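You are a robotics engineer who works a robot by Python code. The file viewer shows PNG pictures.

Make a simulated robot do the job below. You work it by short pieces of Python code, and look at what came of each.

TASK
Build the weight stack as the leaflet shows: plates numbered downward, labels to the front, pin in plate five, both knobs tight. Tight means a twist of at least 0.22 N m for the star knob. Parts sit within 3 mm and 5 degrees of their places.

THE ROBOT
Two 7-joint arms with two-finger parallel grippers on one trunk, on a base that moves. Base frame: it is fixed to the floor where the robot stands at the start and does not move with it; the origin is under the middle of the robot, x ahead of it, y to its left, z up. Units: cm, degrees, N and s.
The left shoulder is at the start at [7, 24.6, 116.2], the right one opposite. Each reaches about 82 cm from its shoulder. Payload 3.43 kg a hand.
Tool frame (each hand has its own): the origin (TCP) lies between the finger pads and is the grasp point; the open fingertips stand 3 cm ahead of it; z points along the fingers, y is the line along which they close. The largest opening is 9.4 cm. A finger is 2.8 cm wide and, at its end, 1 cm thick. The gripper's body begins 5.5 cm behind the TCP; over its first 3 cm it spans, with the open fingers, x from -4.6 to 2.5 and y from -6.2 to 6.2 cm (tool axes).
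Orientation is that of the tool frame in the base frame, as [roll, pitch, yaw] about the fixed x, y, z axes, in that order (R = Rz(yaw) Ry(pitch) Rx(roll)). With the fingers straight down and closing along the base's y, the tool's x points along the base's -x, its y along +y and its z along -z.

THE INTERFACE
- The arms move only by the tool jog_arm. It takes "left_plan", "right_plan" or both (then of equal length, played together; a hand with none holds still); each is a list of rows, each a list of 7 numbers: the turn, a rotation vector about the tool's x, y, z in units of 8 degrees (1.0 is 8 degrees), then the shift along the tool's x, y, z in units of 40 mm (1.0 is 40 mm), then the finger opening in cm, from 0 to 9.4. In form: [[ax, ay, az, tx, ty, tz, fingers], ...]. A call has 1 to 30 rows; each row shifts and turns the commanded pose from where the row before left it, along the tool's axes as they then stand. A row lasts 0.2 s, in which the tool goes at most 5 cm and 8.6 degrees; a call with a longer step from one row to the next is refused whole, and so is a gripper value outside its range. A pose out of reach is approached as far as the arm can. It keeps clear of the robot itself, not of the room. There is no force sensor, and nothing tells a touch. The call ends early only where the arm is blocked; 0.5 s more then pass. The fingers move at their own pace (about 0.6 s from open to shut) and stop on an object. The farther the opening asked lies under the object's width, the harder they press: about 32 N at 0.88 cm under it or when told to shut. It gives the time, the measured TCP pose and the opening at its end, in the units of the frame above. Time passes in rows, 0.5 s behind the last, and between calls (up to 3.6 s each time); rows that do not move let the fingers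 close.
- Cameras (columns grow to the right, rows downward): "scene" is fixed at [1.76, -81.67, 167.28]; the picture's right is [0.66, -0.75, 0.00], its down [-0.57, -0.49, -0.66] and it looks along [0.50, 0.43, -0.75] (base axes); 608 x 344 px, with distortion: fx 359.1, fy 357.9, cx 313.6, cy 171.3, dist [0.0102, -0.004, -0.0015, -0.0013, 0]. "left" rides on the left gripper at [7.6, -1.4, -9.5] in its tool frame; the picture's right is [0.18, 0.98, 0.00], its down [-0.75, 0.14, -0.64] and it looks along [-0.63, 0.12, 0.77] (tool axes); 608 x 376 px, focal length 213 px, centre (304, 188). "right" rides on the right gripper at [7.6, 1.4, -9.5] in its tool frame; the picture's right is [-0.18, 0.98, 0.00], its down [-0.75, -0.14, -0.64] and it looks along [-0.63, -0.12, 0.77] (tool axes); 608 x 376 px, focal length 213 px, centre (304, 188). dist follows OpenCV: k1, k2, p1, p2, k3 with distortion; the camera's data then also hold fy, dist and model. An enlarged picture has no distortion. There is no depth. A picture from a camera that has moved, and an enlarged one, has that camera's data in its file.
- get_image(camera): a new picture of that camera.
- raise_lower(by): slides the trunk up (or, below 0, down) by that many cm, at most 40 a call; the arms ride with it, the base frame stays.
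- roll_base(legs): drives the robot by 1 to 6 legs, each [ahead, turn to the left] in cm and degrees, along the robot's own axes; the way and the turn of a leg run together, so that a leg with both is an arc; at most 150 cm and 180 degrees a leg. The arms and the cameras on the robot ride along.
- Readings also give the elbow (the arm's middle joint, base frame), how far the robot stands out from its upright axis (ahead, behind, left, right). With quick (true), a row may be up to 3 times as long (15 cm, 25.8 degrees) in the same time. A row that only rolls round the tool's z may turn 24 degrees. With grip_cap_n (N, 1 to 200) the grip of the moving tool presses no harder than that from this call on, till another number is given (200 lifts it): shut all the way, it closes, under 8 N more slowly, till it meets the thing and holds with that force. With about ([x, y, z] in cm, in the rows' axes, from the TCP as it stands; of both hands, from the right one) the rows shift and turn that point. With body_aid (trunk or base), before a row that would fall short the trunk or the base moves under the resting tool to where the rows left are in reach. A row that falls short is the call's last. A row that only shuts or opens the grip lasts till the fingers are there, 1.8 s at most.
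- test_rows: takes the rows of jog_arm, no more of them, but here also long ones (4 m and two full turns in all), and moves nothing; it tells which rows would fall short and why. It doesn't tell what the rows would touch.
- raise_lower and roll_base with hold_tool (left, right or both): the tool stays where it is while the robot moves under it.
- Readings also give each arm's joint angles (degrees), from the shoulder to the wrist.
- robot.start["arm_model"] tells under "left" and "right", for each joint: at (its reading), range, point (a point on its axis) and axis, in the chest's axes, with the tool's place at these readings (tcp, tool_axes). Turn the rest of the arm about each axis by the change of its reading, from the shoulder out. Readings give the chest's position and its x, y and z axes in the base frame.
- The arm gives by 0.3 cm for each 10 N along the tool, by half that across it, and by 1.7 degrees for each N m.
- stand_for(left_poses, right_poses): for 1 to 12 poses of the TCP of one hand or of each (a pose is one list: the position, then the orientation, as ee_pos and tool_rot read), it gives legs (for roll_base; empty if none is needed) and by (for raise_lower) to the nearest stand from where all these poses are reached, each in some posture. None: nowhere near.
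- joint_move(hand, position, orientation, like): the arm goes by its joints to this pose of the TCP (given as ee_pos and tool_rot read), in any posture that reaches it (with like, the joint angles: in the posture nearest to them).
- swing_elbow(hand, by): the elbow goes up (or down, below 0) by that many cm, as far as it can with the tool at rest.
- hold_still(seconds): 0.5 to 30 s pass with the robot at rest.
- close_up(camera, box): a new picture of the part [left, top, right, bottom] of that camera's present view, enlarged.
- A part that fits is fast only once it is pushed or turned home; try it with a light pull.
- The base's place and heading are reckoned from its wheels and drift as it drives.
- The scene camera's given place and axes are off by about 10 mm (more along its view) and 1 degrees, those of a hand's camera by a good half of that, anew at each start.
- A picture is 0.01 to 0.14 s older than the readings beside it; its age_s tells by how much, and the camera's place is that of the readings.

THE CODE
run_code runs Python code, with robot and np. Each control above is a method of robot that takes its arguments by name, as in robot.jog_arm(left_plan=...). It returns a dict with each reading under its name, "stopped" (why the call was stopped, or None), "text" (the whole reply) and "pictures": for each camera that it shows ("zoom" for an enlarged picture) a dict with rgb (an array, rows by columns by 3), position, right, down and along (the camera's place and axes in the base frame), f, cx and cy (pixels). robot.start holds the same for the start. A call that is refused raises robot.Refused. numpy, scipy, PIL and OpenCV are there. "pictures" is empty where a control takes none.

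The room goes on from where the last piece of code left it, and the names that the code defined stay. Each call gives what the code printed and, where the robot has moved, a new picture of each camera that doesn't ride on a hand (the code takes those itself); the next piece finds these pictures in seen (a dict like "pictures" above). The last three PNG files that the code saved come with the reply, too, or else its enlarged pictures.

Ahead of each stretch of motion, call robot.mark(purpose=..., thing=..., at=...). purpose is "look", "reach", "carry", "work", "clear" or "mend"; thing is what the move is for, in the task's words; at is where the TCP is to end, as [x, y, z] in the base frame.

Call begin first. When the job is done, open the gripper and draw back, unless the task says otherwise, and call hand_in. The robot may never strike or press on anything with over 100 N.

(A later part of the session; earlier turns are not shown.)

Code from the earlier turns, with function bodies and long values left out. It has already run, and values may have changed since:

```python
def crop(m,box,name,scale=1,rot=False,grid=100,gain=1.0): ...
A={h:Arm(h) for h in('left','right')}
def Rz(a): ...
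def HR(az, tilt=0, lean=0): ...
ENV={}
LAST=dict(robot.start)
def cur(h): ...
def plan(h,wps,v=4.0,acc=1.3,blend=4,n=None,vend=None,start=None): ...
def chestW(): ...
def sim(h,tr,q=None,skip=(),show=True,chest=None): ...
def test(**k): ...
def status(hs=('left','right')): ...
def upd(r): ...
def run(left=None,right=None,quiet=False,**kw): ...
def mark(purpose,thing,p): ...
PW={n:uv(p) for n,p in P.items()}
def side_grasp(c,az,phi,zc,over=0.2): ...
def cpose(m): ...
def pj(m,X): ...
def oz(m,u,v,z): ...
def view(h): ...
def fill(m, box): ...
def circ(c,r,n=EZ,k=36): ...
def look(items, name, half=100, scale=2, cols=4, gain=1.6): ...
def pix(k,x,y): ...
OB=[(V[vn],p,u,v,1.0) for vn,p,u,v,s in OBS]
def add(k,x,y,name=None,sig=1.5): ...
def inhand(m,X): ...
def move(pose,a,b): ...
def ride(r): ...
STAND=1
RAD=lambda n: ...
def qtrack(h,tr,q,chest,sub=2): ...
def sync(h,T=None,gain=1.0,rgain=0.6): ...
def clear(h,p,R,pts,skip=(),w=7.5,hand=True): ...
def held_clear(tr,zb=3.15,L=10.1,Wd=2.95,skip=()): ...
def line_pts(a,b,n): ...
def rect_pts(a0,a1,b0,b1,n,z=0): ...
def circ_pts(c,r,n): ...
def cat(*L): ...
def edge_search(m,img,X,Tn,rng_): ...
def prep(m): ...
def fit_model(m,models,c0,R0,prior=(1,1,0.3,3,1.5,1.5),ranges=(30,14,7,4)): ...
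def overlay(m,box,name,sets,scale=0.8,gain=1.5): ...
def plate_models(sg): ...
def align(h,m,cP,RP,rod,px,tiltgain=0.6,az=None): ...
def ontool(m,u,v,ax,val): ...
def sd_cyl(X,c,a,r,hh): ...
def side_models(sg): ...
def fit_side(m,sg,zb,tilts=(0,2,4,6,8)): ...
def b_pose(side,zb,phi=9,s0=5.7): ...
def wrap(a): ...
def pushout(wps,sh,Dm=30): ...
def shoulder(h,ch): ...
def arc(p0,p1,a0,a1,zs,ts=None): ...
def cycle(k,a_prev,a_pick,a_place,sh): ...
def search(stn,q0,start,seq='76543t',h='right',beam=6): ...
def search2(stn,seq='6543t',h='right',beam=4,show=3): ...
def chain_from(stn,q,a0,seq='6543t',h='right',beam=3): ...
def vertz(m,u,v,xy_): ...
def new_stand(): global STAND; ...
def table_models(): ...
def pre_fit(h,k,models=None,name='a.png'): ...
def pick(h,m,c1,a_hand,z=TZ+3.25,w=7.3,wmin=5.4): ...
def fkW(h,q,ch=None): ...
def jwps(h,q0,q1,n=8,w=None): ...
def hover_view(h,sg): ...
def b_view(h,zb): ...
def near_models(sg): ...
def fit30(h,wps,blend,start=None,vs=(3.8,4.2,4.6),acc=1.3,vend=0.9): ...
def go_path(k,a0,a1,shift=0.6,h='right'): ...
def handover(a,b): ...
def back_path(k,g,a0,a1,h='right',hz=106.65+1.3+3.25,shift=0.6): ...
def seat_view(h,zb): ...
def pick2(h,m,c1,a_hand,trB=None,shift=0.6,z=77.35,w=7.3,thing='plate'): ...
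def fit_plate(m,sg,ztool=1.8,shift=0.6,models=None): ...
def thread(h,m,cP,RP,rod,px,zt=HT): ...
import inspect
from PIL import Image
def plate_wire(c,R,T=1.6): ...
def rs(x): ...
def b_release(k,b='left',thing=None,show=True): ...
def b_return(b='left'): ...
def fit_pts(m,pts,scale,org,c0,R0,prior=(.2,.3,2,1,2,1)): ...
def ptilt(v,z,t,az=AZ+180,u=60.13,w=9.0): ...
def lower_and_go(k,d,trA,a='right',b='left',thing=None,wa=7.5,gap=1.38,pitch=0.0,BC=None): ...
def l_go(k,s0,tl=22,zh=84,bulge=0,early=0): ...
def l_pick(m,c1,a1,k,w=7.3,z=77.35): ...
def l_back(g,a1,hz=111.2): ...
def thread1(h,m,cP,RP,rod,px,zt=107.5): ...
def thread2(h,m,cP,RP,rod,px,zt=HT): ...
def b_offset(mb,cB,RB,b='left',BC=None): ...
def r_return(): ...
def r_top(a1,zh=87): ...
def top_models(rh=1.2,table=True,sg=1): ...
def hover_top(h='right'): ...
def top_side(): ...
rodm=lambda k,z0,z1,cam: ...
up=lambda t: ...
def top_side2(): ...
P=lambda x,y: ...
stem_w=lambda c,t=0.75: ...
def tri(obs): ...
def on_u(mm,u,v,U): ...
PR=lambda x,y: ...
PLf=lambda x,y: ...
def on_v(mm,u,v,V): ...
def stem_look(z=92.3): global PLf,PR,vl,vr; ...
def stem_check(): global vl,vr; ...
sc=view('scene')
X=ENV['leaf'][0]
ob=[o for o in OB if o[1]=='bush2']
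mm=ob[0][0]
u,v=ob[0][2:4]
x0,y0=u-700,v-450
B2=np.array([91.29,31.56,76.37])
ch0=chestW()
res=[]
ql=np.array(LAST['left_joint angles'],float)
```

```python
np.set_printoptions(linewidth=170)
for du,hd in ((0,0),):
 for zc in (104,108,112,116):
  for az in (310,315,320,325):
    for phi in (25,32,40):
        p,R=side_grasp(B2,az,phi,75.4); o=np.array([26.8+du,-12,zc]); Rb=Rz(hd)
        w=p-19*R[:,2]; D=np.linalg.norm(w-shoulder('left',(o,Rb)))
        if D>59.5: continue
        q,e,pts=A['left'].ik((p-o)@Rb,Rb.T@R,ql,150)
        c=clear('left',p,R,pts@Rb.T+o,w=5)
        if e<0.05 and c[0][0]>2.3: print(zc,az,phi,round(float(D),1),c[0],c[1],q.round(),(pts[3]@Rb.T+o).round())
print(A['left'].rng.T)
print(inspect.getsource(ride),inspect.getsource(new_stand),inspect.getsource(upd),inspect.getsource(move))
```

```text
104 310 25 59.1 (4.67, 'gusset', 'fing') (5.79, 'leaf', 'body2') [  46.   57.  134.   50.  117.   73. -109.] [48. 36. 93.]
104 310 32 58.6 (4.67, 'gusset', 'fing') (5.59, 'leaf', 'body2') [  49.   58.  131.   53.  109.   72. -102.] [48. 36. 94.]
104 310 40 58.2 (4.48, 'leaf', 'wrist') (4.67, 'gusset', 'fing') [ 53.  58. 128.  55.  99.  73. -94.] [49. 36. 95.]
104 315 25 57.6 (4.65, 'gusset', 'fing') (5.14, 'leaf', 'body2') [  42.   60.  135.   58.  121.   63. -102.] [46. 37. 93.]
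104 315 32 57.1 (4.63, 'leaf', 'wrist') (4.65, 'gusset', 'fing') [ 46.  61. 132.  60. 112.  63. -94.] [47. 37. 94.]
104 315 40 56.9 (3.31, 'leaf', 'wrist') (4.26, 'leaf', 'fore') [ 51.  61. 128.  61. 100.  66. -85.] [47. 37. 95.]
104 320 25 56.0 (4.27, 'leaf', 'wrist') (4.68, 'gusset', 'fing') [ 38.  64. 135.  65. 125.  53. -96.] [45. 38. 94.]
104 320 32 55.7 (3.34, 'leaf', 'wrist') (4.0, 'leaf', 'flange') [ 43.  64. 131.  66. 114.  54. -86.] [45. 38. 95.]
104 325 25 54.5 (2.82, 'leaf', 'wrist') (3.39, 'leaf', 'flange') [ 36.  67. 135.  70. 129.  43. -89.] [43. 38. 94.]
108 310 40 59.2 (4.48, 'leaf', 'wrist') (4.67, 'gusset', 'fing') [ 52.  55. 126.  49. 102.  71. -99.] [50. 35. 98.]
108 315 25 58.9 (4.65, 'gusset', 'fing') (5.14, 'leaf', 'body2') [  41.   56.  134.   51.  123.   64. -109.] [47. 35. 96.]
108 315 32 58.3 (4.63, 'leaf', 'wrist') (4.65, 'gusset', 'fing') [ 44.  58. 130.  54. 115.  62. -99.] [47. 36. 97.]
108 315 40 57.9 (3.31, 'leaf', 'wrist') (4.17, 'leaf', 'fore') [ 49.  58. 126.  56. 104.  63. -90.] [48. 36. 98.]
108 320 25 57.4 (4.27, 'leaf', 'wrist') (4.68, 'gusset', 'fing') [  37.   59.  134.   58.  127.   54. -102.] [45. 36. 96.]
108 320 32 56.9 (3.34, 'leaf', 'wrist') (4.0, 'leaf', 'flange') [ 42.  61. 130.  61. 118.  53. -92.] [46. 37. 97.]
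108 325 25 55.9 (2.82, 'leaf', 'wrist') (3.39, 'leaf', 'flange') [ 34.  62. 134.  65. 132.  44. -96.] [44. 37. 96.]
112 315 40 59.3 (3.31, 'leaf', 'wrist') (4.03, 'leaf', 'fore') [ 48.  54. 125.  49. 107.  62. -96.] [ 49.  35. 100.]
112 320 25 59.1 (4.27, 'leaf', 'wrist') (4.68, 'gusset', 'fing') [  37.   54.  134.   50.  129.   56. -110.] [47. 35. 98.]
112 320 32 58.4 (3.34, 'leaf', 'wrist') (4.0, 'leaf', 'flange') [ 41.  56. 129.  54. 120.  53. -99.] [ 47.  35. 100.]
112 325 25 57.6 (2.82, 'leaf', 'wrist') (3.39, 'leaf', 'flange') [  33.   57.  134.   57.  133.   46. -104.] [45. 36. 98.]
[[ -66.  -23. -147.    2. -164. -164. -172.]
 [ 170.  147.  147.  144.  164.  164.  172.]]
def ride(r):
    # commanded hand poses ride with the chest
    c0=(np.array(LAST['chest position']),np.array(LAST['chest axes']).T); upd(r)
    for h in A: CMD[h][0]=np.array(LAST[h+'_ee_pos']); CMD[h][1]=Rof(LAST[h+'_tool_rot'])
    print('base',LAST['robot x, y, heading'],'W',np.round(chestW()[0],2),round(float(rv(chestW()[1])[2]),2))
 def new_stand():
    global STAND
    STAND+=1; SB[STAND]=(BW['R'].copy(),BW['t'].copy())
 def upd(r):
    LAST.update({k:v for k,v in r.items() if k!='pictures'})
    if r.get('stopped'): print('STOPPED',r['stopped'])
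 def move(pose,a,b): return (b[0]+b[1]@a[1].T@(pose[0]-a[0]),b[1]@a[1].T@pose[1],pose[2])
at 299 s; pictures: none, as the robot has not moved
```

```python
B1=PW['bush'].copy(); DZ=14.0; PHI=35
ENV['stack']=(np.array([[60.1+a,-17.15+b,z_] for a in (-2.9,0,2.9) for b in np.linspace(-10,10,11) for z_ in (80,84,88,92)]+[[60.1,-17.15+b,z_] for b in (-1.6,0,1.6) for z_ in (94,96.2)]),0.1)
ENV['stem']=(np.array([[84.1+a,-39.6+b,z_] for a in (-.9,.9) for b in (-1.6,1.6) for z_ in (76,79.3)]),0.1)
ENV['knobs']=(np.array([PW['knob1']-[0,0,.9],PW['knob2']-[0,0,.9]]),1.9)
def hdir(az): return np.array([np.cos(np.radians(az)),np.sin(np.radians(az)),0])
def HS(az,phi=PHI): return HR(az,90-phi)
chH=chestW(); chL=(chH[0]-[0,0,DZ],chH[1]); up14=np.array([0,0,DZ])
def margins(h,tr,q,ch,skip=()):
    Q,em=qtrack(h,tr,q,ch); r_=A[h].rng; sim(h,tr,q,skip,chest=ch); print('   margins',np.minimum(Q-r_[:,0],r_[:,1]-Q).min(0).round(),'err %.2f'%em); return Q[-1]
def right_plan_b(azp,azr):
    p,R=cur('right'); g,Rg=side_grasp(B1,azp,PHI,75.62,0.15); hv=g+[0,0,4.5]-2*hdir(azp); aa=np.linspace(270,azp,5)
    t0=[(p,R,3.0)]; t0+=plan('right',[(p+[0,0,7],R,5),(np.array([60.2,-27,110]),HR(268,3),5),(np.array([64,-37,109]),HR(aa[1],8),5),(np.array([64,-45,105]),HR(aa[2],20),5),(np.array([60,-48,100]),HR(aa[3],38),5),(hv+up14,Rg,5)],start=t0[0],v=4,vend=0.8)
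    t1=plan('right',[(g,Rg,5)],start=(hv,Rg,5),v=2)
    gr,Rr=side_grasp(PW['rodR'],azr,PHI,106.65+1.0+1.55,0.15); ge=gr.copy(); ge[2]-=109.2-92.15
    t2=plan('right',[(g+up14+[0,0,5],),(gr+[0,-9,1.5],Rr),(gr,)],start=(g+up14,Rg,0),v=3.5); t3=plan('right',[(ge,)],start=t2[-1],v=2)
    q=margins('right',t0,LAST['right_joint angles'],chH,skip=('stack',)); q=margins('right',t1,q,chL); q=margins('right',t2+t3,q,chH,skip=('stack',)); return t0,q
for azp,azr in ((90,90),(120,100)): print(azp,azr); t0,q=right_plan_b(azp,azr)
```

```text
90 90
right rows 35 err 0.00 lim 9 q [108. 116.  54. 115. -21. -95. 109.] el [ 24. -64. 117.] [(0.87, 'rodR', 'cam', 0), (1.41, 'rodL', 'body2', 0), (1.53, 'rodL', 'body', 0), (1.65, 'rodR', 'fing', 5)]
   margins [ 55.  31.  60.   9. 100.  37.  64.] err 0.01
right rows 4 err 0.00 lim 29 q [110. 113.  44. 114. -26. -85. 101.] el [ 26. -64. 103.] [(3.36, 'knobs', 'fing', 3), (5.85, 'pin', 'fing', 3), (8.7, 'knobs', 'body', 3)]
   margins [ 60.  31.  93.  29. 138.  69.  64.] err 0.00
right rows 22 err 0.00 lim 3 q [ 94.  81.  53. 132. -41. -37. 110.] el [ 41. -65. 121.] [(-0.82, 'rodR', 'fing', 14), (3.77, 'rodR', 'cam', 21), (3.78, 'rodR', 'body', 18), (6.22, 'rodR', 'body2', 18)]
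   margins [ 56.  31.  76.   3. 122.  73.  30.] err 0.01
120 100
right rows 31 err 0.01 lim 9 q [ 105.   93.   52.  103.   -9. -112.   99.] el [ 35. -66. 120.] [(0.87, 'rodR', 'cam', 0), (1.41, 'rodL', 'body2', 0), (1.53, 'rodL', 'body', 0), (1.65, 'rodR', 'fing', 5)]
   margins [ 56.  53.  60.   9. 100.  33.  73.] err 0.01
right rows 4 err 0.00 lim 40 q [ 101.   90.   48.  103.  -14. -100.   89.] el [ 37. -65. 106.] [(2.94, 'knobs', 'fing', 3), (4.43, 'knobs', 'body', 3), (6.17, 'pin', 'fing', 1)]
   margins [ 65.  54.  94.  40. 150.  52.  73.] err 0.00
right rows 22 err 0.00 lim 9 q [ 95.  76.  54. 126. -31. -47. 103.] el [ 43. -64. 121.] [(-0.82, 'rodR', 'fing', 14), (3.77, 'rodR', 'cam', 21), (3.78, 'rodR', 'body', 18), (6.21, 'rodR', 'body2', 18)]
   margins [ 54.  47.  79.   9. 132.  55.  37.] err 0.00
at 299 s; pictures: none, as the robot has not moved
```

```python
def left_plan_b(azp,azr):
    p,R=cur('left'); g,Rg=side_grasp(B2,azp,PHI,75.62,0.15); hv=g+[0,0,4.5]-6*hdir(azp)
    t0=plan('left',[(np.array([65,10,95]),HR(272,80),6),(np.array([67,30,96]),HR(285,65),5),(np.array([73,42,96.5]),HR(305,57),5),(hv+up14,Rg,5)],v=4,vend=0.8)
    t1=plan('left',[(g+[0,0,1.2]-1.0*hdir(azp),),(g,Rg,5)],start=(hv,Rg,5),v=2); t1b=plan('left',[(g+[0,0,2],),(hv,)],start=t1[-1],v=2)
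    gr,Rr=side_grasp(PW['rodL'],azr,PHI,106.65+1.0+1.55,0.15); ge=gr.copy(); ge[2]-=109.2-92.15
    t2=plan('left',[(np.array([74,42,101]),HS(308)),(np.array([68,30,107]),HS(292)),(np.array([66,10,111]),HS(azr+4)),(gr+[0,4,1.2],Rr),(gr,)],start=(hv+up14,Rg,0),v=4); t3=plan('left',[(ge,)],start=t2[-1],v=2)
    q=margins('left',t0,LAST['left_joint angles'],chH); 
    dn=[(hv+[0,0,z_],Rg,5) for z_ in np.linspace(0,DZ,8)]; o=[clear('left',p_,R_,A['left'].fk(q)[2]@chH[1].T+chH[0]-[0,0,DZ-(p_-hv)[2]],w=5)[0] for p_,R_,_ in dn]; print('trunk sweep',min(o))
    q=margins('left',t1+t1b,q,chL); q=margins('left',t2+t3,q,chH,skip=('stack',)); return t0,q
for azp,azr in ((316,270),(316,250)): print(azp,azr); tl0,q=left_plan_b(azp,azr)
```

```text
316 270
left rows 19 err 0.01 lim 0 q [ 34.  68. 143.  66. 108.  66. -92.] el [ 43.  39. 113.] [(-0.25, 'leaf', 'fing', 15), (2.9, 'leaf', 'body', 18), (3.43, 'stack', 'fing', 0), (5.15, 'rodL', 'fing', 0)]
   margins [69. 50.  0. 35. 13. 85. 29.] err 0.00
trunk sweep (0.43, 'leaf', 'fing')
left rows 11 err 0.01 lim 4 q [ 35.  68. 143.  66. 108.  66. -92.] el [43. 39. 99.] [(2.56, 'leaf', 'body2', 8), (2.7, 'leaf', 'body', 9), (3.83, 'leaf', 'wrist', 5), (4.14, 'leaf', 'flange', 6)]
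   margins [101.  79.   4.  55.  55.  98.  80.] err 0.01
left rows 30 err 0.01 lim 0 q [ 29.  59. 121. 132.  73.  49. -54.] el [ 43.  36. 108.] [(-0.8, 'rodL', 'fing', 22), (1.5, 'leaf', 'fing', 2), (3.74, 'leaf', 'body', 0), (3.77, 'rodL', 'body', 26)]
   margins [79. 31.  0.  3. 11. 93. 49.] err 0.01
316 250
left rows 19 err 0.01 lim 0 q [ 34.  68. 143.  66. 108.  66. -92.] el [ 43.  39. 113.] [(-0.25, 'leaf', 'fing', 15), (2.9, 'leaf', 'body', 18), (3.43, 'stack', 'fing', 0), (5.15, 'rodL', 'fing', 0)]
   margins [69. 50.  0. 35. 13. 85. 29.] err 0.00
trunk sweep (0.43, 'leaf', 'fing')
left rows 11 err 0.01 lim 4 q [ 35.  68. 143.  66. 108.  66. -92.] el [43. 39. 99.] [(2.56, 'leaf', 'body2', 8), (2.7, 'leaf', 'body', 9), (3.83, 'leaf', 'wrist', 5), (4.14, 'leaf', 'flange', 6)]
   margins [101.  79.   4.  55.  55.  98.  80.] err 0.01
left rows 30 err 0.01 lim 0 q [ 33.  50. 123. 120.  81.  73. -83.] el [ 46.  34. 106.] [(-0.8, 'rodL', 'fing', 22), (1.5, 'leaf', 'fing', 2), (3.74, 'leaf', 'body', 0), (3.77, 'rodL', 'body', 27)]
   margins [79. 33.  0. 15. 12. 68. 48.] err 0.00
at 299 s; pictures: none, as the robot has not moved
```

```python
def left_plan_b(azp,azr,early,lat=4.0):
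    p,R=cur('left'); g,Rg=side_grasp(B2,azp,PHI,75.62,0.15); hv=g+[0,0,4.5]-3*hdir(azp)+[0,lat+1,0]
    t0=plan('left',[(np.array([65.5,6,95]),HR(271,84-early*.6),6),(np.array([68,22,95]),HR(278,65-early),5),(np.array([72,39,96]),HR(297,55-early*.7),5),(np.array([79,43,96.5]),HR(311,55-early*.2),5),(hv+up14,Rg,5)],v=4,vend=0.8)
    t1=plan('left',[(g+[0,0,1.8]-0.8*hdir(azp),),(g,Rg,5)],start=(hv,Rg,5),v=2); t1b=plan('left',[(g+[0,0,2],),(hv,)],start=t1[-1],v=2)
    gr,Rr=side_grasp(PW['rodL'],azr,PHI,106.65+1.0+1.55,0.15); ge=gr.copy(); ge[2]-=109.2-92.15
    t2=plan('left',[(np.array([79,43,102]),HS(311,40)),(np.array([71,36,108]),HS(298,45)),(np.array([67,12,111.5]),HS(azr+12,40)),(gr+[0.8,4,1.2],Rr),(gr,)],start=(hv+up14,Rg,3.2),v=4); t3=plan('left',[(ge,)],start=t2[-1],v=2)
    q=margins('left',t0,LAST['left_joint angles'],chH); 
    dn=[(hv+[0,0,z_],Rg,5) for z_ in np.linspace(0,DZ,8)]; o=[clear('left',p_,R_,A['left'].fk(q)[2]@chH[1].T+chH[0]-[0,0,DZ-(p_-hv)[2]],w=5)[0] for p_,R_,_ in dn]; print('trunk sweep',min(o))
    q=margins('left',t1+t1b,q,chL); q=margins('left',t2+t3,q,chH,skip=('stack',)); return t0,hv
for azp,azr,early in ((316,255,15),(316,255,35)): print(azp,azr,early); tl0,hvl=left_plan_b(azp,azr,early)
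```

```text
316 255 15
left rows 19 err 0.00 lim 2 q [  44.   61.  142.   51.  100.   76. -100.] el [ 46.  37. 112.] [(2.65, 'leaf', 'fing', 14), (3.37, 'stack', 'fing', 0), (4.11, 'leaf', 'body', 18), (4.99, 'gusset', 'fing', 8)]
   margins [76. 52.  3. 32. 27. 87. 42.] err 0.00
trunk sweep (3.74, 'leaf', 'body')
left rows 12 err 0.00 lim 6 q [  45.   61.  141.   51.  101.   76. -100.] el [46. 37. 98.] [(3.69, 'leaf', 'body2', 3), (3.82, 'leaf', 'wrist', 6), (4.33, 'leaf', 'flange', 6), (4.71, 'gusset', 'fing', 5)]
   margins [106.  79.   6.  49.  62.  88.  72.] err 0.01
left rows 30 err 0.01 lim 0 q [ 32.  53. 123. 123.  81.  66. -77.] el [ 45.  34. 106.] [(0.8, 'rodL', 'fing', 22), (2.94, 'leaf', 'fing', 2), (3.77, 'rodL', 'body', 27), (3.77, 'rodL', 'cam', 29)]
   margins [92. 40.  0. 13. 35. 79. 66.] err 0.01
316 255 35
left rows 22 err 0.01 lim 10 q [  47.   62.  137.   51.  105.   75. -100.] el [ 46.  37. 113.] [(2.7, 'leaf', 'fing', 17), (3.04, 'stack', 'fing', 0), (4.11, 'leaf', 'body', 21), (4.73, 'rodL', 'fing', 0)]
   margins [76. 53. 10. 27. 27. 88. 42.] err 0.00
trunk sweep (3.74, 'leaf', 'body')
left rows 12 err 0.00 lim 10 q [  46.   62.  137.   51.  104.   75. -100.] el [46. 37. 99.] [(3.69, 'leaf', 'body2', 3), (3.82, 'leaf', 'wrist', 6), (4.33, 'leaf', 'flange', 6), (4.71, 'gusset', 'fing', 5)]
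   margins [108.  80.  10.  49.  59.  89.  72.] err 0.01
left rows 30 err 0.00 lim 0 q [ 32.  53. 123. 123.  81.  66. -77.] el [ 45.  34. 106.] [(0.8, 'rodL', 'fing', 22), (2.94, 'leaf', 'fing', 2), (3.77, 'rodL', 'body', 27), (3.77, 'rodL', 'cam', 29)]
   margins [98. 41.  0. 13. 38. 79. 67.] err 0.01
at 299 s; pictures: none, as the robot has not moved
```

```python
tl0,hvl=left_plan_b(316,255,25); tr0,_=right_plan_b(120,100)
p,R=cur('right'); mark('clear','selector stem',p+[0,0,7])
ok=run(right=tr0[:4],grip_cap_n=200,quiet=True) if False else run(right=[tr0[0]],grip_cap_n=200)
g1,Rg1=side_grasp(B1,120,PHI,75.62,0.15); g2,Rg2=side_grasp(B2,316,PHI,75.62,0.15)
mark('reach','bushes',g1)
n=len(tr0)-1
ok=ok and run(right=tr0[1:],left=tl0)
```

```text
left rows 20 err 0.01 lim 6 q [  45.   61.  139.   51.  102.   76. -100.] el [ 46.  37. 113.] [(2.68, 'leaf', 'fing', 15), (3.17, 'stack', 'fing', 0), (4.11, 'leaf', 'body', 19), (4.86, 'rodL', 'fing', 0)]
   margins [76. 52.  6. 29. 27. 87. 42.] err 0.00
trunk sweep (3.74, 'leaf', 'body')
left rows 12 err 0.00 lim 8 q [  45.   61.  139.   51.  103.   76. -100.] el [46. 37. 99.] [(3.69, 'leaf', 'body2', 3), (3.82, 'leaf', 'wrist', 6), (4.33, 'leaf', 'flange', 6), (4.71, 'gusset', 'fing', 5)]
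   margins [107.  79.   8.  49.  61.  88.  72.] err 0.01
left rows 30 err 0.00 lim 0 q [ 32.  53. 123. 123.  81.  66. -77.] el [ 45.  34. 106.] [(0.8, 'rodL', 'fing', 22), (2.94, 'leaf', 'fing', 2), (3.77, 'rodL', 'body', 27), (3.77, 'rodL', 'cam', 29)]
   margins [94. 40.  0. 13. 37. 79. 66.] err 0.01
right rows 31 err 0.01 lim 9 q [ 105.   93.   52.  103.   -9. -112.   99.] el [ 35. -66. 120.] [(0.87, 'rodR', 'cam', 0), (1.41, 'rodL', 'body2', 0), (1.53, 'rodL', 'body', 0), (1.65, 'rodR', 'fing', 5)]
   margins [ 56.  53.  60.   9. 100.  33.  73.] err 0.01
right rows 4 err 0.00 lim 40 q [ 101.   90.   48.  103.  -14. -100.   89.] el [ 37. -65. 106.] [(2.94, 'knobs', 'fing', 3), (4.43, 'knobs', 'body', 3), (6.17, 'pin', 'fing', 1)]
   margins [ 65.  54.  94.  40. 150.  52.  73.] err 0.00
right rows 22 err 0.00 lim 9 q [ 95.  76.  54. 126. -31. -47. 103.] el [ 43. -64. 121.] [(-0.82, 'rodR', 'fing', 14), (3.77, 'rodR', 'cam', 21), (3.78, 'rodR', 'body', 18), (6.21, 'rodR', 'body2', 18)]
   margins [ 54.  47.  79.   9. 132.  55.  37.] err 0.00
right at [ 60.16 -17.    96.7 ] dp [0.23 0.27 0.  ] dr [-0.    0.2  -0.24] w 2.96 q [  90.   30.   79.  125.  -63. -104.   37.] el [ 60. -49. 121.]
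chest [ 26.8 -11.9 121.9] t 299.5
left at [88.34 39.43 96.83] dp [ 0.29 -0.26 -0.16] dr [-0.23  0.09 -0.17] w 5.04 q [  53.   63.  123.   49.  114.   72. -103.] el [ 47.  37. 114.]
right at [ 58.4  -48.3   97.15] dp [0.11 0.28 0.16] dr [-0.09 -0.05 -0.35] w 4.99 q [ 107.   93.   50.  103.   -9. -110.   98.] el [ 35. -66. 121.]
chest [ 26.7 -11.9 122.3] t 306.0
at 306 s; pictures: scene
```

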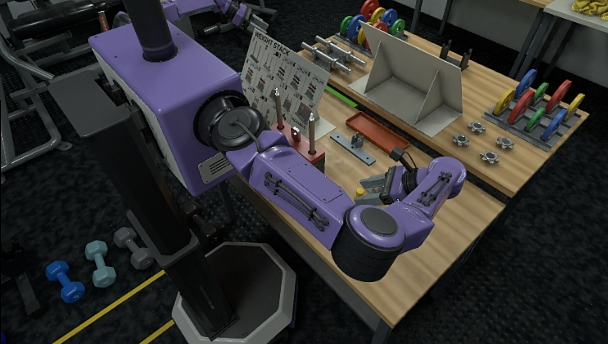

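```python
vl1=view('left'); vr1=view('right'); vl1['st']=vr1['st']=STAND
X=ENV['leaf'][0]; Xe=X[(X[:,1]>33.9)]
overlay(vl1,[0,0,3648,2256],'c.png',[(Xe[((Xe-cpose(vl1)[0])@cpose(vl1)[1][:,2])>1],(255,0,0)),(circ(B2,1.6),(0,255,0))],0.3)
look([(vl1,'bush2',B2,[1.6,.875]),(vr1,'bush',B1,[1.6,.875])],'b.png',half=130,scale=2)
```

```text
at 306 s; pictures: c.png, b.png
```

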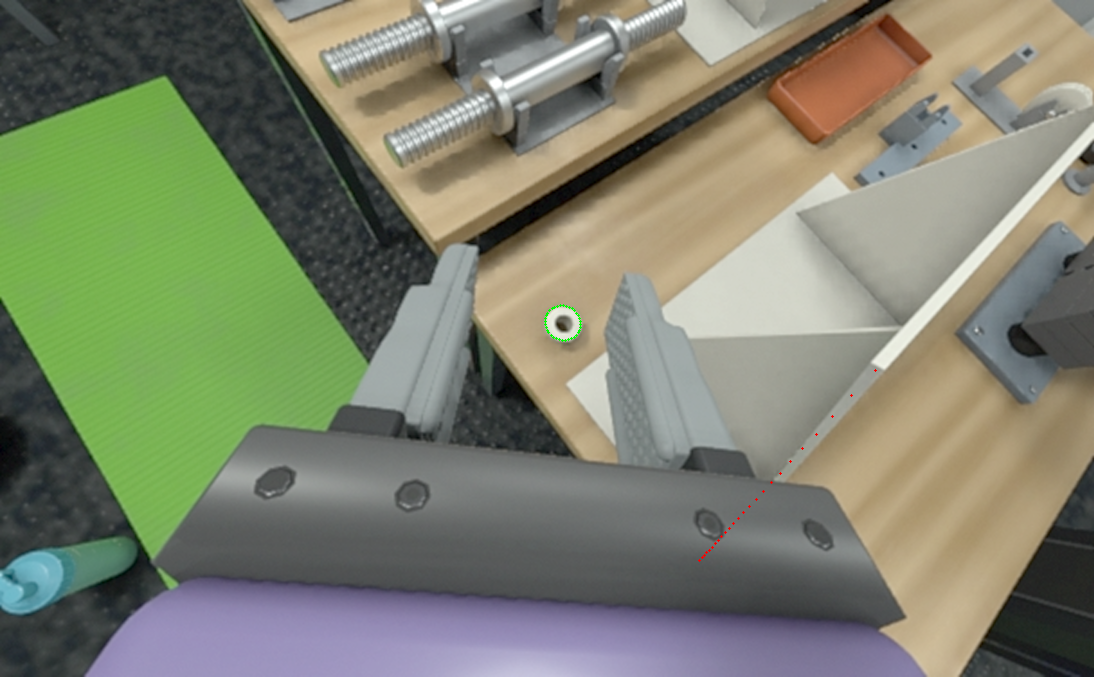

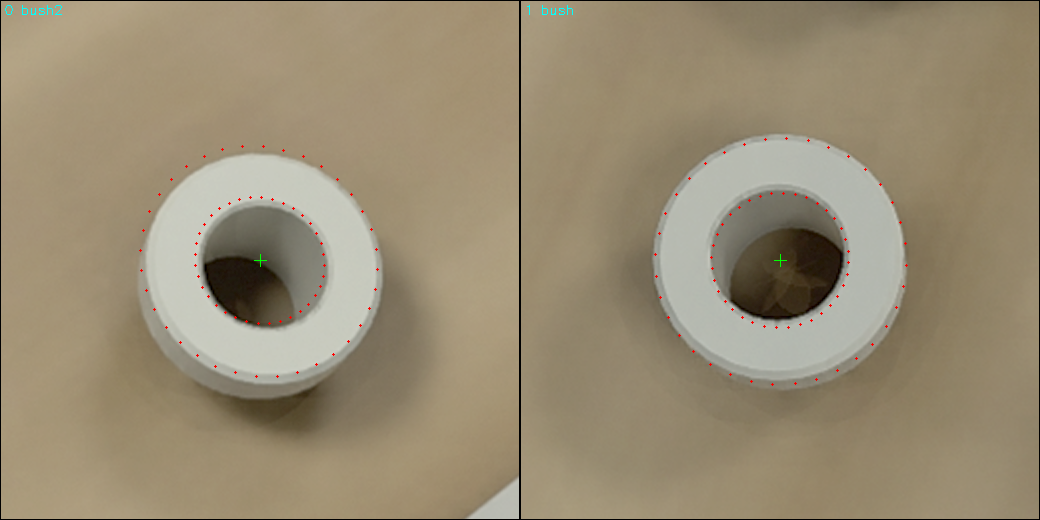

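```python
add(0,265,265); add(1,778,253)
mark('reach','bushes',g2)
r=robot.raise_lower(by=-14); ride(r); status()
vl2=view('left'); vr2=view('right'); vl2['st']=vr2['st']=STAND
def bush_fit(m,c0,R0=np.eye(3),prior=(1,1,.5,.1,.1,.1),ranges=(24,10,5,4)):
    u,v=pj(m,c0); fill(m,[u-170,v-170,u+170,v+200])
    cam=cpose(m)[0]; a=np.arctan2(*((c0-cam)@R0)[1::-1]); t=a+np.radians(np.linspace(-80,80,24)); tt=a+np.radians(np.linspace(-70,70,16))+np.pi
    far=(np.c_[1.6*np.cos(t),1.6*np.sin(t),-0.08+0*t],np.c_[-np.sin(t),np.cos(t),0*t]); bore=circ_pts((0,0,-0.05),0.875,30)
    md=cat(far,bore); c,R=fit_model(m,[md],c0,R0,prior=prior,ranges=ranges)
    return c,R,md[0]@R.T+c
def tile(m,c,sets,half=170,scale=1.5,gain=1.2):
    u,v=pj(m,c); u=np.clip(u,half,3648-half); v=np.clip(v,half,2256-half); overlay(m,[int(u)-half,int(v)-half,int(u)+half,int(v)+half],'t_.png',sets,scale,gain); im=np.array(Image.open('t_.png')); os.remove('t_.png'); return im
import os
b2,_,M2=bush_fit(vl2,B2); b1,_,M1=bush_fit(vr2,B1); print(b2,b1)
Image.fromarray(np.hstack([tile(vl2,b2,[(M2,(255,0,0)),(circ(b2-[0,0,.9],1.6),(0,255,0))]),tile(vr2,b1,[(M1,(255,0,0)),(circ(b1-[0,0,.9],1.6),(0,255,0))])])).save('b.png')
```

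```text
base [25.61, -14.8, -6.8] W [ 26.82 -11.92 108.18] 0.09
left at [88.33 39.37 82.95] dp [0. 0. 0.] dr [0. 0. 0.] w 5.04 q [  54.   63.  122.   49.  115.   72. -102.] el [ 47.  38. 100.]
right at [ 58.42 -48.32  83.21] dp [0. 0. 0.] dr [0. 0. 0.] w 4.99 q [ 100.   93.   57.  104.   -9. -111.   98.] el [ 35. -65. 107.]
chest [ 26.8 -11.9 108.2] t 308.1
fit n=54 med=0.46 in=0.93 x [-0.04  -0.259 -0.221 -0.    -0.     0.003]
fit n=54 med=0.48 in=1.00 x [-0.168  0.051 -0.217 -0.    -0.001 -0.001]
[91.25  31.301 76.149] [ 56.374 -45.491  76.152]
at 308 s; pictures: scene, b.png
```

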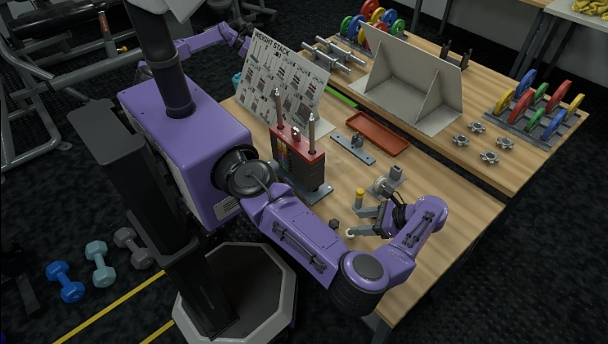

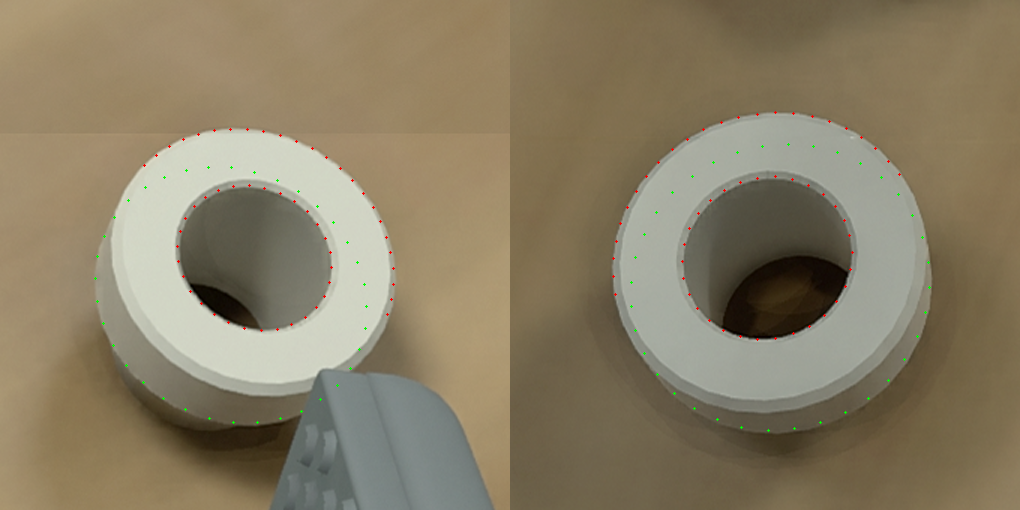

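```python
ZT=76.28
b1=oz(vr2,*pj(vr2,b1),ZT); b2=oz(vl2,*pj(vl2,b2),ZT); print(b1,b2)
sync('right',vr2['T'],1,1); sync('left',vl2['T'],1,1)
g1,Rg1=side_grasp(b1,120,PHI,ZT-0.75,0.15); g2,Rg2=side_grasp(b2,316,PHI,ZT-0.75,0.15)
tr=plan('right',[(g1+[0,0,2.0]-0.9*hdir(120),Rg1,4.8),(g1,)],v=1.6,acc=0.7,vend=0.4,blend=1.2)
tl=plan('left',[(g2+[0,0,2.6]-1.4*hdir(316),Rg2,4.8),(g2,)],v=2.0,acc=0.8,vend=0.4,blend=1.2)
sim('right',tr); sim('left',tl); mark('reach','bushes',g1); ok=run(right=tr,left=tl)
def bush_view(h,c0,R0=np.eye(3),z=None,**k):
    m=view(h); m['st']=STAND; c,R,M=bush_fit(m,c0,R0,**k)
    if z is not None: c=oz(m,*pj(m,c),z)
    p,Rt=m['T']; corner=p+Rt@[-1.4,0,3]; d=c-corner; hz=Rt[:,2]*[1,1,0]; hz/=np.linalg.norm(hz)
    print(h,'bush',c,'from corner: ahead %.2f lateral %.2f up %.2f'%(d@hz,d@Rt[:,1],d[2])); return m,c,R,M
vr3,b1n,_,M1=bush_view('right',b1,z=ZT); vl3,b2n,_,M2=bush_view('left',b2,z=ZT)
Image.fromarray(np.hstack([tile(vl3,b2n,[(M2,(255,0,0))],300,0.9),tile(vr3,b1n,[(M1,(255,0,0))],300,0.9)])).save('b.png')
```

```text
[ 56.41  -45.527  76.28 ] [91.22 31.38 76.28]
right rows 6 err 0.01 lim 40 q [  96.   90.   52.  103.  -14. -100.   88.] el [ 37. -65. 107.] [(2.81, 'knobs', 'fing', 5), (4.42, 'knobs', 'body', 5), (5.99, 'pin', 'fing', 0)]
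left rows 8 err 0.01 lim 24 q [ 49.  60. 122.  57. 117.  58. -95.] el [47. 37. 98.] [(3.11, 'leaf', 'body2', 3), (3.73, 'leaf', 'wrist', 7), (4.12, 'leaf', 'flange', 4), (4.59, 'leaf', 'body', 2)]
left at [90.15 32.49 78.47] dp [0.01 0.07 0.07] dr [ 0.21 -0.2  -0.24] w 4.83 q [ 49.  60. 122.  57. 117.  58. -95.] el [47. 36. 98.]
right at [ 57.19 -46.95  78.48] dp [ 0.03 -0.12  0.08] dr [-0.    0.    0.15] w 4.79 q [  96.   89.   52.  103.  -14. -100.   88.] el [ 37. -65. 107.]
chest [ 26.8 -11.9 108.2] t 310.1
fit n=52 med=0.44 in=0.98 x [-0.012  0.023  0.031 -0.    -0.     0.001]
right bush [ 56.389 -45.495  76.28 ] from corner: ahead -0.03 lateral -0.01 up 0.68
fit n=54 med=0.44 in=0.94 x [ 0.022  0.092  0.004  0.    -0.002  0.001]
left bush [91.242 31.472 76.28 ] from corner: ahead -0.13 lateral -0.02 up 0.67
at 310 s; pictures: scene, b.png
```

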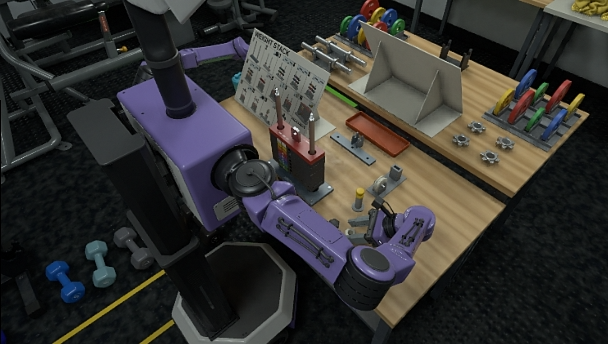

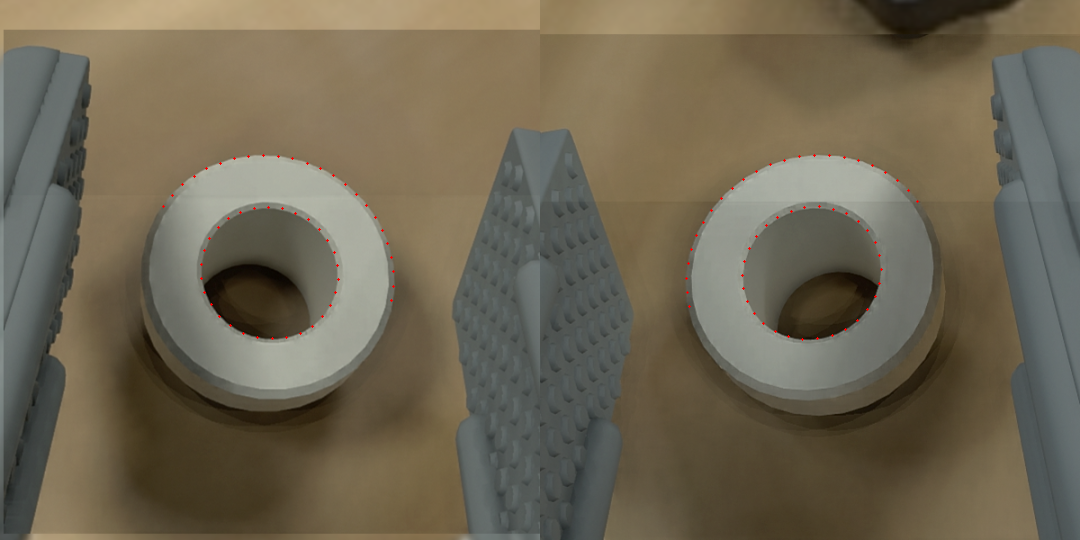

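```python
pr,Rr=cur('right'); pl,Rl=cur('left')
ok=run(right=[(pr+[0,0,-0.1]+0.08*hdir(120),Rr,3.8),(pr+[0,0,-0.1]+0.08*hdir(120),Rr,0)],left=[(pl+[0,0,-0.1],Rl,3.8),(pl+[0,0,-0.1],Rl,0)],grip_cap_n=200)
vr3,b1n,_,M1=bush_view('right',b1n); vl3,b2n,_,M2=bush_view('left',b2n)
Image.fromarray(np.hstack([tile(vl3,b2n,[(M2,(255,0,0))],300,0.9),tile(vr3,b1n,[(M1,(255,0,0))],300,0.9)])).save('b.png')
LB={'right':(inhand(vr3,b1n),vr3['T'][1].T),'left':(inhand(vl3,b2n),vl3['T'][1].T)}; print(LB['right'][0],LB['left'][0])
```

```text
left at [90.01 32.54 78.25] dp [-0.13  0.11 -0.05] dr [ 0.21 -0.2  -0.24] w 3.07 q [ 49.  60. 122.  57. 117.  58. -95.] el [47. 36. 98.]
right at [ 57.15 -46.91  78.38] dp [ 0.03 -0.15  0.08] dr [0.   0.   0.25] w 3.03 q [  96.   89.   52.  103.  -14. -100.   88.] el [ 37. -66. 107.]
chest [ 26.8 -11.9 108.2] t 311.1
fit n=46 med=0.38 in=0.96 x [-0.032  0.007 -0.049  0.    -0.001  0.004]
right bush [ 56.357 -45.487  76.231] from corner: ahead -0.04 lateral -0.02 up 0.73
fit n=45 med=0.44 in=0.96 x [-0.085 -0.029 -0.1    0.    -0.002  0.   ]
left bush [91.157 31.443 76.18 ] from corner: ahead -0.13 lateral 0.01 up 0.79
[-0.825 -0.021  2.548] [-0.83   0.012  2.445]
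at 311 s; pictures: scene, b.png
```

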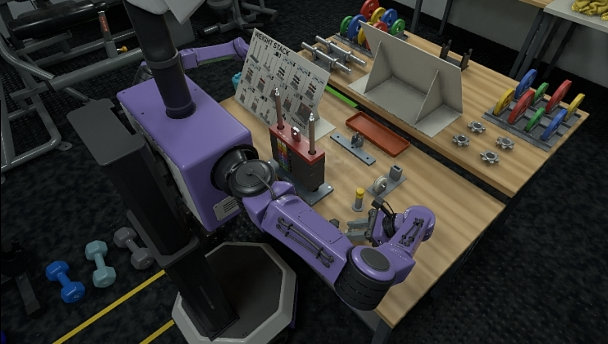

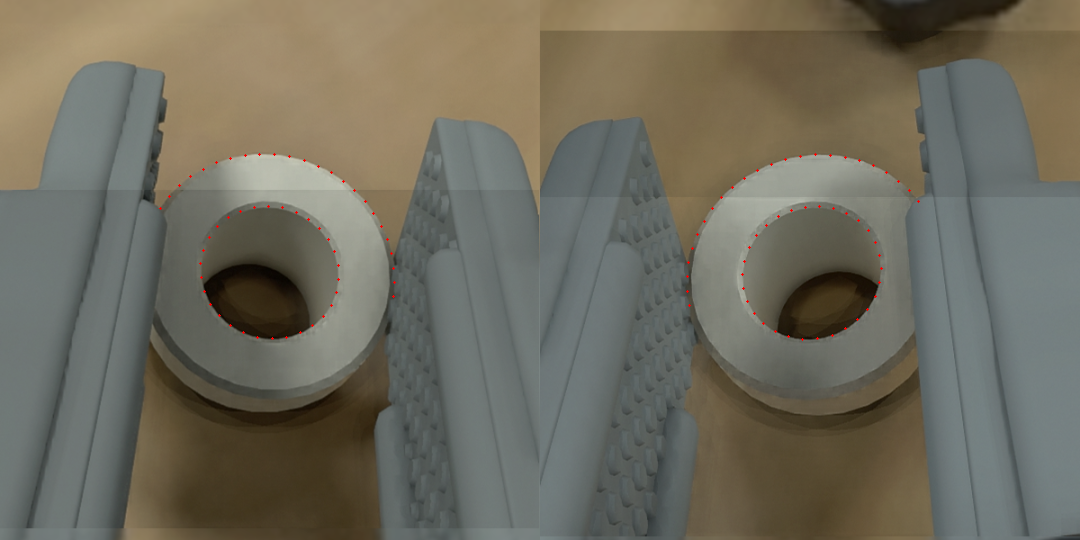

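```python
pr,Rr=cur('right'); pl,Rl=cur('left')
tl=plan('left',[(pl+[0,0,1.8],),(np.array([88.1,39.7,83.0]),)],v=2.4,acc=0.9,blend=1.2); tr=plan('right',[(pr+[0,0,4.5],)],v=2.0,acc=0.8); sim('left',[(a,b,3.2) for a,b,_ in tl])
gr,_=side_grasp(PW['rodR'],100,PHI,92.15,0.1); mark('carry','bushes',gr)
ok=run(left=tl,right=tr,quiet=True); print(LAST['left_width'],LAST['right_width'])
if ok and min(LAST['left_width'],LAST['right_width'])>2.8:
    r=robot.raise_lower(by=14); ride(r); status()
def held_bush(h):
    m=view(h); m['st']=STAND; p,Rt=m['T']; c,R,M=bush_fit(m,p+Rt@LB[h][0],Rt@LB[h][1],prior=(.3,.3,.2,.1,.1,.1),ranges=(14,8,4)); print(h,'in hand',inhand(m,c),'world',c); return m,c,R,M
vr3,b1n,R1n,M1=held_bush('right'); vl3,b2n,R2n,M2=held_bush('left')
low=lambda c,R:np.vstack([circ(c-0.92*R[:,2],1.6,R[:,2]),circ(c-2.25*R[:,2],0.875,R[:,2])])
Image.fromarray(np.hstack([tile(vl3,b2n,[(M2,(255,0,0)),(low(b2n,R2n),(0,255,0))],200,1.35),tile(vr3,b1n,[(M1,(255,0,0)),(low(b1n,R1n),(0,255,0))],200,1.35)])).save('b.png')
```

```text
left rows 7 err 0.01 lim 25 q [  54.   64.  122.   50.  116.   71. -102.] el [ 47.  38. 101.] [(3.68, 'leaf', 'wrist', 0), (3.78, 'leaf', 'body2', 2), (4.17, 'leaf', 'flange', 1), (4.83, 'leaf', 'fore', 0)]
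3.07 3.03
base [25.61, -14.8, -6.8] W [ 26.74 -12.04 122.09] 0.09
left at [88.16 39.67 96.53] dp [0. 0. 0.] dr [0. 0. 0.] w 3.07 q [  53.   64.  122.   49.  115.   72. -103.] el [ 47.  38. 115.]
right at [ 57.27 -46.74  96.72] dp [0. 0. 0.] dr [0. 0. 0.] w 3.03 q [ 105.   94.   52.  108.  -12. -108.   98.] el [ 34. -66. 121.]
chest [ 26.7 -12.  122.1] t 315.5
fit n=49 med=0.49 in=0.94 x [ 0.004 -0.005  0.007 -0.     0.001  0.007]
right in hand [-0.823 -0.021  2.539] world [ 56.445 -45.36   94.55 ]
fit n=50 med=0.33 in=0.96 x [-0.004  0.009  0.01   0.    -0.005 -0.002]
left in hand [-0.826  0.008  2.432] world [89.233 38.582 94.518]
at 315 s; pictures: scene, b.png
```

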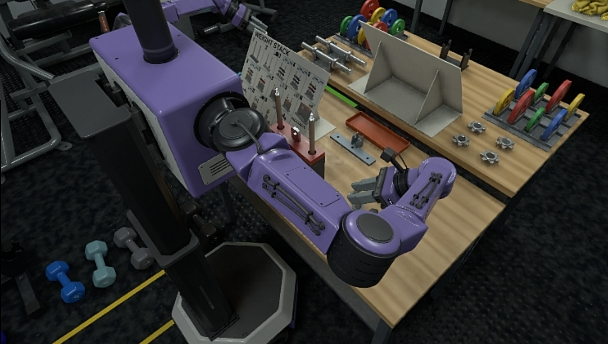

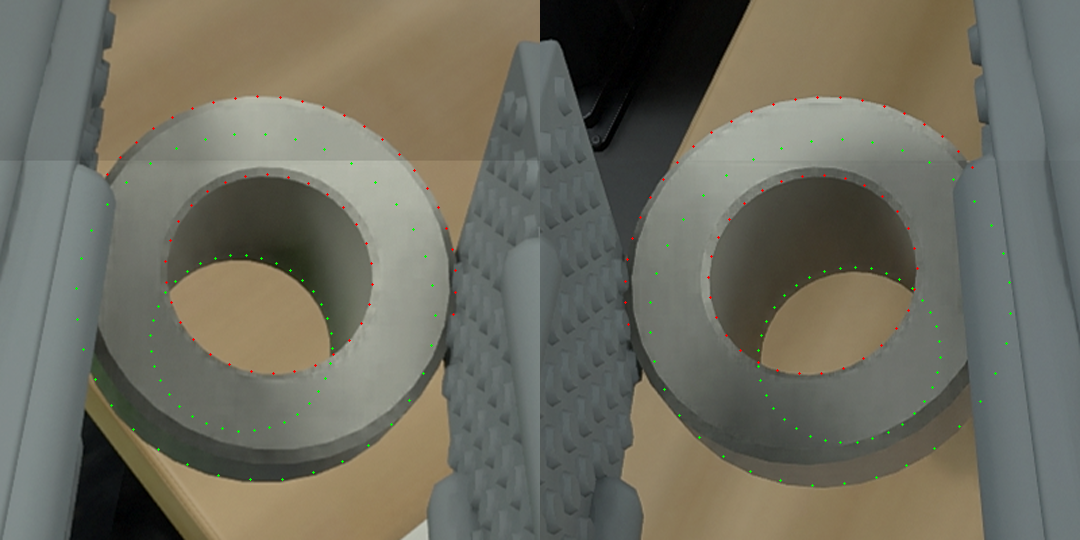

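```python
LB={'right':(inhand(vr3,b1n),LB['right'][1]),'left':(inhand(vl3,b2n),LB['left'][1])}
ROD={'right':'rodR','left':'rodL'}; AZB={'right':100,'left':257}
def bush_tcp(h,ztop,off=0.0,phi=PHI,az=None):
    az=az or AZB[h]; R=HS(az,phi); return np.r_[PW[ROD[h]][:2],ztop]+off*hdir(az)-R@LB[h][0],R
gr,Rr=bush_tcp('right',109.75,-0.2); gl,Rl=bush_tcp('left',109.75,-0.2); pr,_=cur('right')
tr=plan('right',[(pr+[1,0,7],),(gr+[1.2,-9,1.2],Rr),(gr+[0.1,-1.5,0.9],),(gr,)],v=2.4,acc=0.9,vend=0.5,blend=2)
tl=plan('left',[(np.array([79,43,101]),HS(310,38)),(np.array([71,36,107]),HS(296,42)),(np.array([67,12,112]),HS(268,39)),(gl+[0.8,4,1.2],Rl),(gl,)],v=4,vend=0.5)
w32=lambda t:[(a,b,3.2) for a,b,_ in t]
margins('right',w32(tr),LAST['right_joint angles'],chestW()); margins('left',w32(tl),LAST['left_joint angles'],chestW()); test(left=tl,right=tr)
```

```text
right rows 17 err 0.01 lim 9 q [115.  85.  66. 135. -21. -68. 133.] el [ 39. -65. 123.] [(2.61, 'rodR', 'fing', 16), (9.55, 'rodR', 'body', 16), (12.55, 'rodR', 'body2', 16), (13.98, 'pin', 'fing', 0)]
   margins [ 54.  49.  79.   9. 143.  46.  38.] err 0.01
left rows 23 err 0.01 lim 11 q [ 56.  58. 126. 133.  94.  72. -59.] el [ 49.  36. 114.] [(2.55, 'rodL', 'fing', 22), (3.02, 'leaf', 'fing', 2), (4.45, 'leaf', 'body', 0), (7.18, 'leaf', 'body2', 0)]
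   margins [112.  45.  14.  11.  41.  81.  64.] err 0.01
every row is in reach
at 315 s; pictures: scene
```

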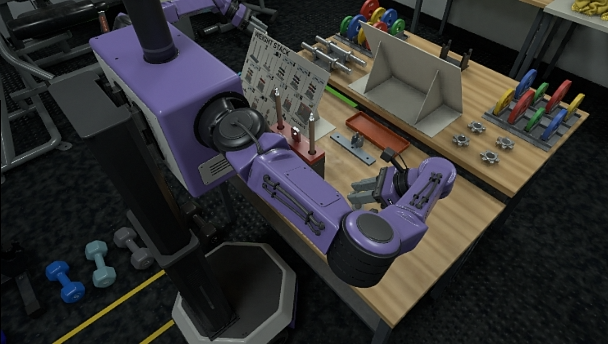

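```python
mark('carry','bushes',gr-[0,0,17]); ok=run(left=tl,right=tr)
def bush_look(hs=('left','right')):
    global BV,BC_
    BV={}; BC_={}; it=[]
    for h in hs:
        m,c,R,M=held_bush(h); BV[h]=m; BC_[h]=(c,R); it.append((m,ROD[h],PW[ROD[h]],.3)); print('   off',c-PW[ROD[h]],'up',R[:,2])
    look(it,'b.png',half=130,scale=2)
bush_look()
```

```text
left at [ 60.52  -7.95 111.99] dp [0.06 0.03 0.17] dr [ 0.08 -0.08  0.24] w 3.07 q [ 63.  60. 119. 133.  98.  67. -59.] el [ 49.  36. 116.]
right at [ 60.41 -26.55 111.75] dp [-0.06 -0.12 -0.13] dr [-0.21  0.02  0.14] w 3.03 q [115.  85.  65. 134. -21. -68. 133.] el [ 39. -65. 124.]
chest [ 26.7 -12.  122.4] t 320.4
fit n=50 med=0.65 in=0.96 x [-0.001 -0.003 -0.001  0.    -0.006 -0.001]
left in hand [-0.826  0.011  2.433] world [ 60.126  -9.464 109.825]
   off [0.054 0.188 3.176] up [ 0.003 -0.003  1.   ]
fit n=51 med=0.78 in=0.88 x [ 0.002 -0.001 -0.005 -0.    -0.001  0.008]
right in hand [-0.828 -0.02   2.541] world [ 60.163 -24.936 109.65 ]
   off [ 0.03  -0.283  2.993] up [0.001 0.006 1.   ]
at 320 s; pictures: scene, b.png
```

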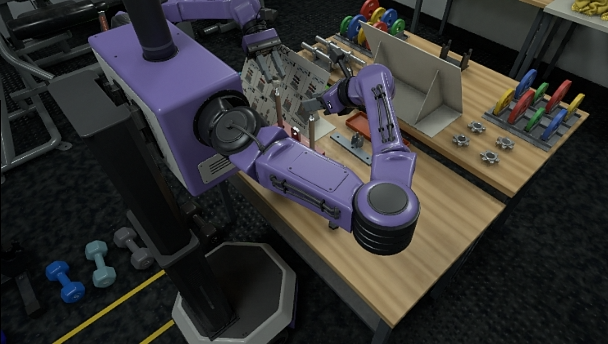

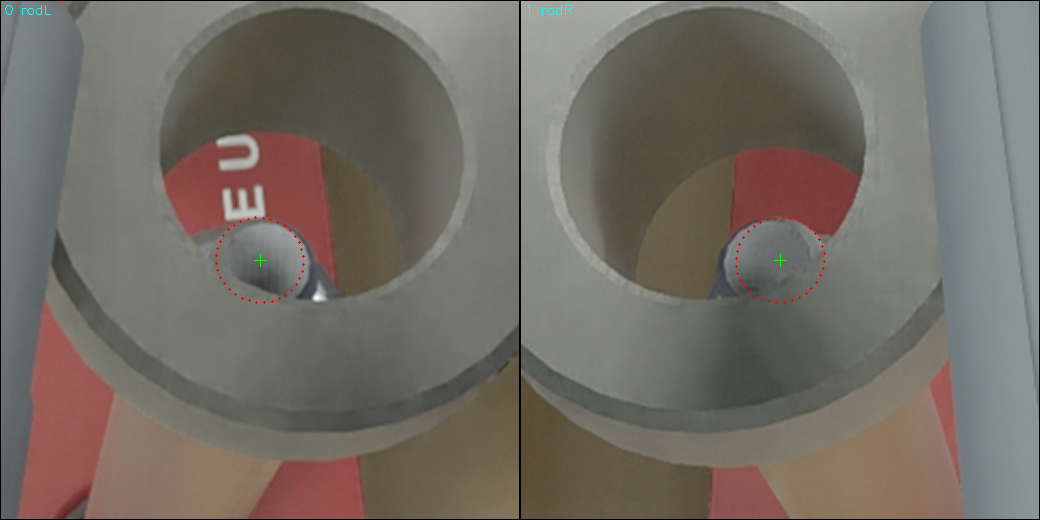

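```python
def bush_move(h,px,ztop,gain=1.0):
    st_=oz(*px,PW[ROD[h]][2]); c,R=BC_[h]; d=np.r_[(st_-c)[:2]*gain,ztop-c[2]]; print(h,'move',d); return d
dl=bush_move('left',pix(0,265,264),107.8); dr=bush_move('right',pix(1,768,262),107.8)
T={}
for h,d in (('left',dl),('right',dr)):
    p,R=cur(h); T[h]=plan(h,[(p+[d[0],d[1],-0.6],),(p+d,)],v=0.9,acc=0.45,blend=0.3)
ok=run(**T); bush_look()
```

```text
left move [-0.085 -0.158 -2.025]
right move [-0.11   0.267 -1.85 ]
left at [ 60.4   -8.25 109.89] dp [ 0.02 -0.11  0.09] dr [ 0.08 -0.08  0.24] w 3.07 q [ 61.  60. 116. 133.  96.  65. -60.] el [ 49.  36. 116.]
right at [ 60.25 -26.29 110.04] dp [-0.11 -0.13  0.01] dr [-0.21  0.02  0.14] w 3.03 q [114.  85.  63. 135. -24. -66. 130.] el [ 39. -65. 123.]
chest [ 26.7 -12.  122.4] t 321.6
fit n=49 med=0.50 in=0.92 x [-0.    -0.005 -0.009  0.    -0.006 -0.001]
left in hand [-0.832  0.012  2.44 ] world [ 60.006  -9.767 107.801]
   off [-0.067 -0.114  1.153] up [ 0.003 -0.003  1.   ]
fit n=50 med=0.70 in=0.92 x [ 0.     0.    -0.005 -0.    -0.002  0.007]
right in hand [-0.827 -0.02   2.542] world [ 60.037 -24.706 107.905]
   off [-0.096 -0.053  1.248] up [-0.001  0.005  1.   ]
at 322 s; pictures: scene, b.png
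```

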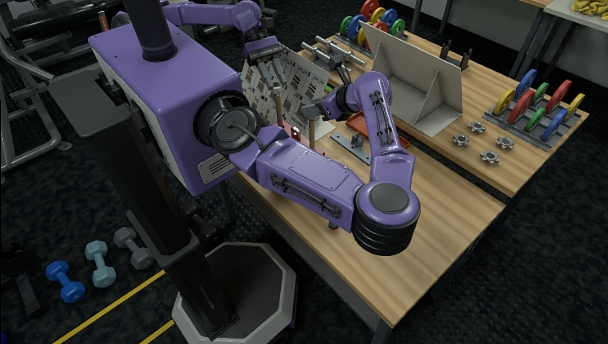

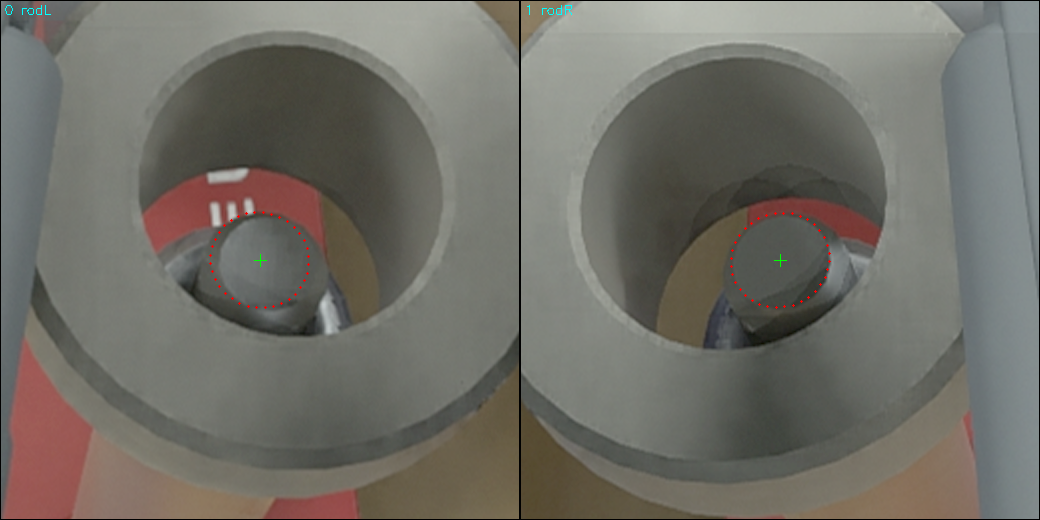

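```python
dl=bush_move('left',pix(0,267,263),105.2,0.7); dr=bush_move('right',pix(1,783,261),105.2,0.7)
T={}
for h,d in (('left',dl),('right',dr)):
    p,R=cur(h); T[h]=plan(h,[(p+[d[0],d[1],-0.35],),(p+d,)],v=0.6,acc=0.3,blend=0.2)
ok=run(**T); bush_look()
```

```text
left move [ 0.018  0.095 -2.601]
right move [ 0.081  0.033 -2.705]
left at [ 60.41  -8.02 107.37] dp [0.01 0.03 0.17] dr [ 0.1  -0.02  0.15] w 3.07 q [ 58.  61. 114. 132.  95.  63. -63.] el [ 48.  37. 115.]
right at [ 60.3  -26.33 107.3 ] dp [-0.14 -0.2  -0.03] dr [-0.11  0.04  0.04] w 3.03 q [111.  84.  60. 134. -26. -62. 125.] el [ 40. -65. 123.]
chest [ 26.7 -12.  122.4] t 323.5
fit n=52 med=0.72 in=0.77 x [-0.     0.     0.021  0.    -0.003 -0.004]
left in hand [-0.81   0.008  2.42 ] world [ 60.08   -9.544 105.265]
   off [ 0.007  0.109 -1.383] up [ 0.002 -0.001  1.   ]
fit n=48 med=0.89 in=0.65 x [-0.074  0.117 -0.266  0.     0.001  0.001]
right in hand [-0.962 -0.026  2.804] world [ 60.024 -24.61  104.828]
   off [-0.109  0.043 -1.828] up [0.    0.004 1.   ]
at 323 s; pictures: scene, b.png
```

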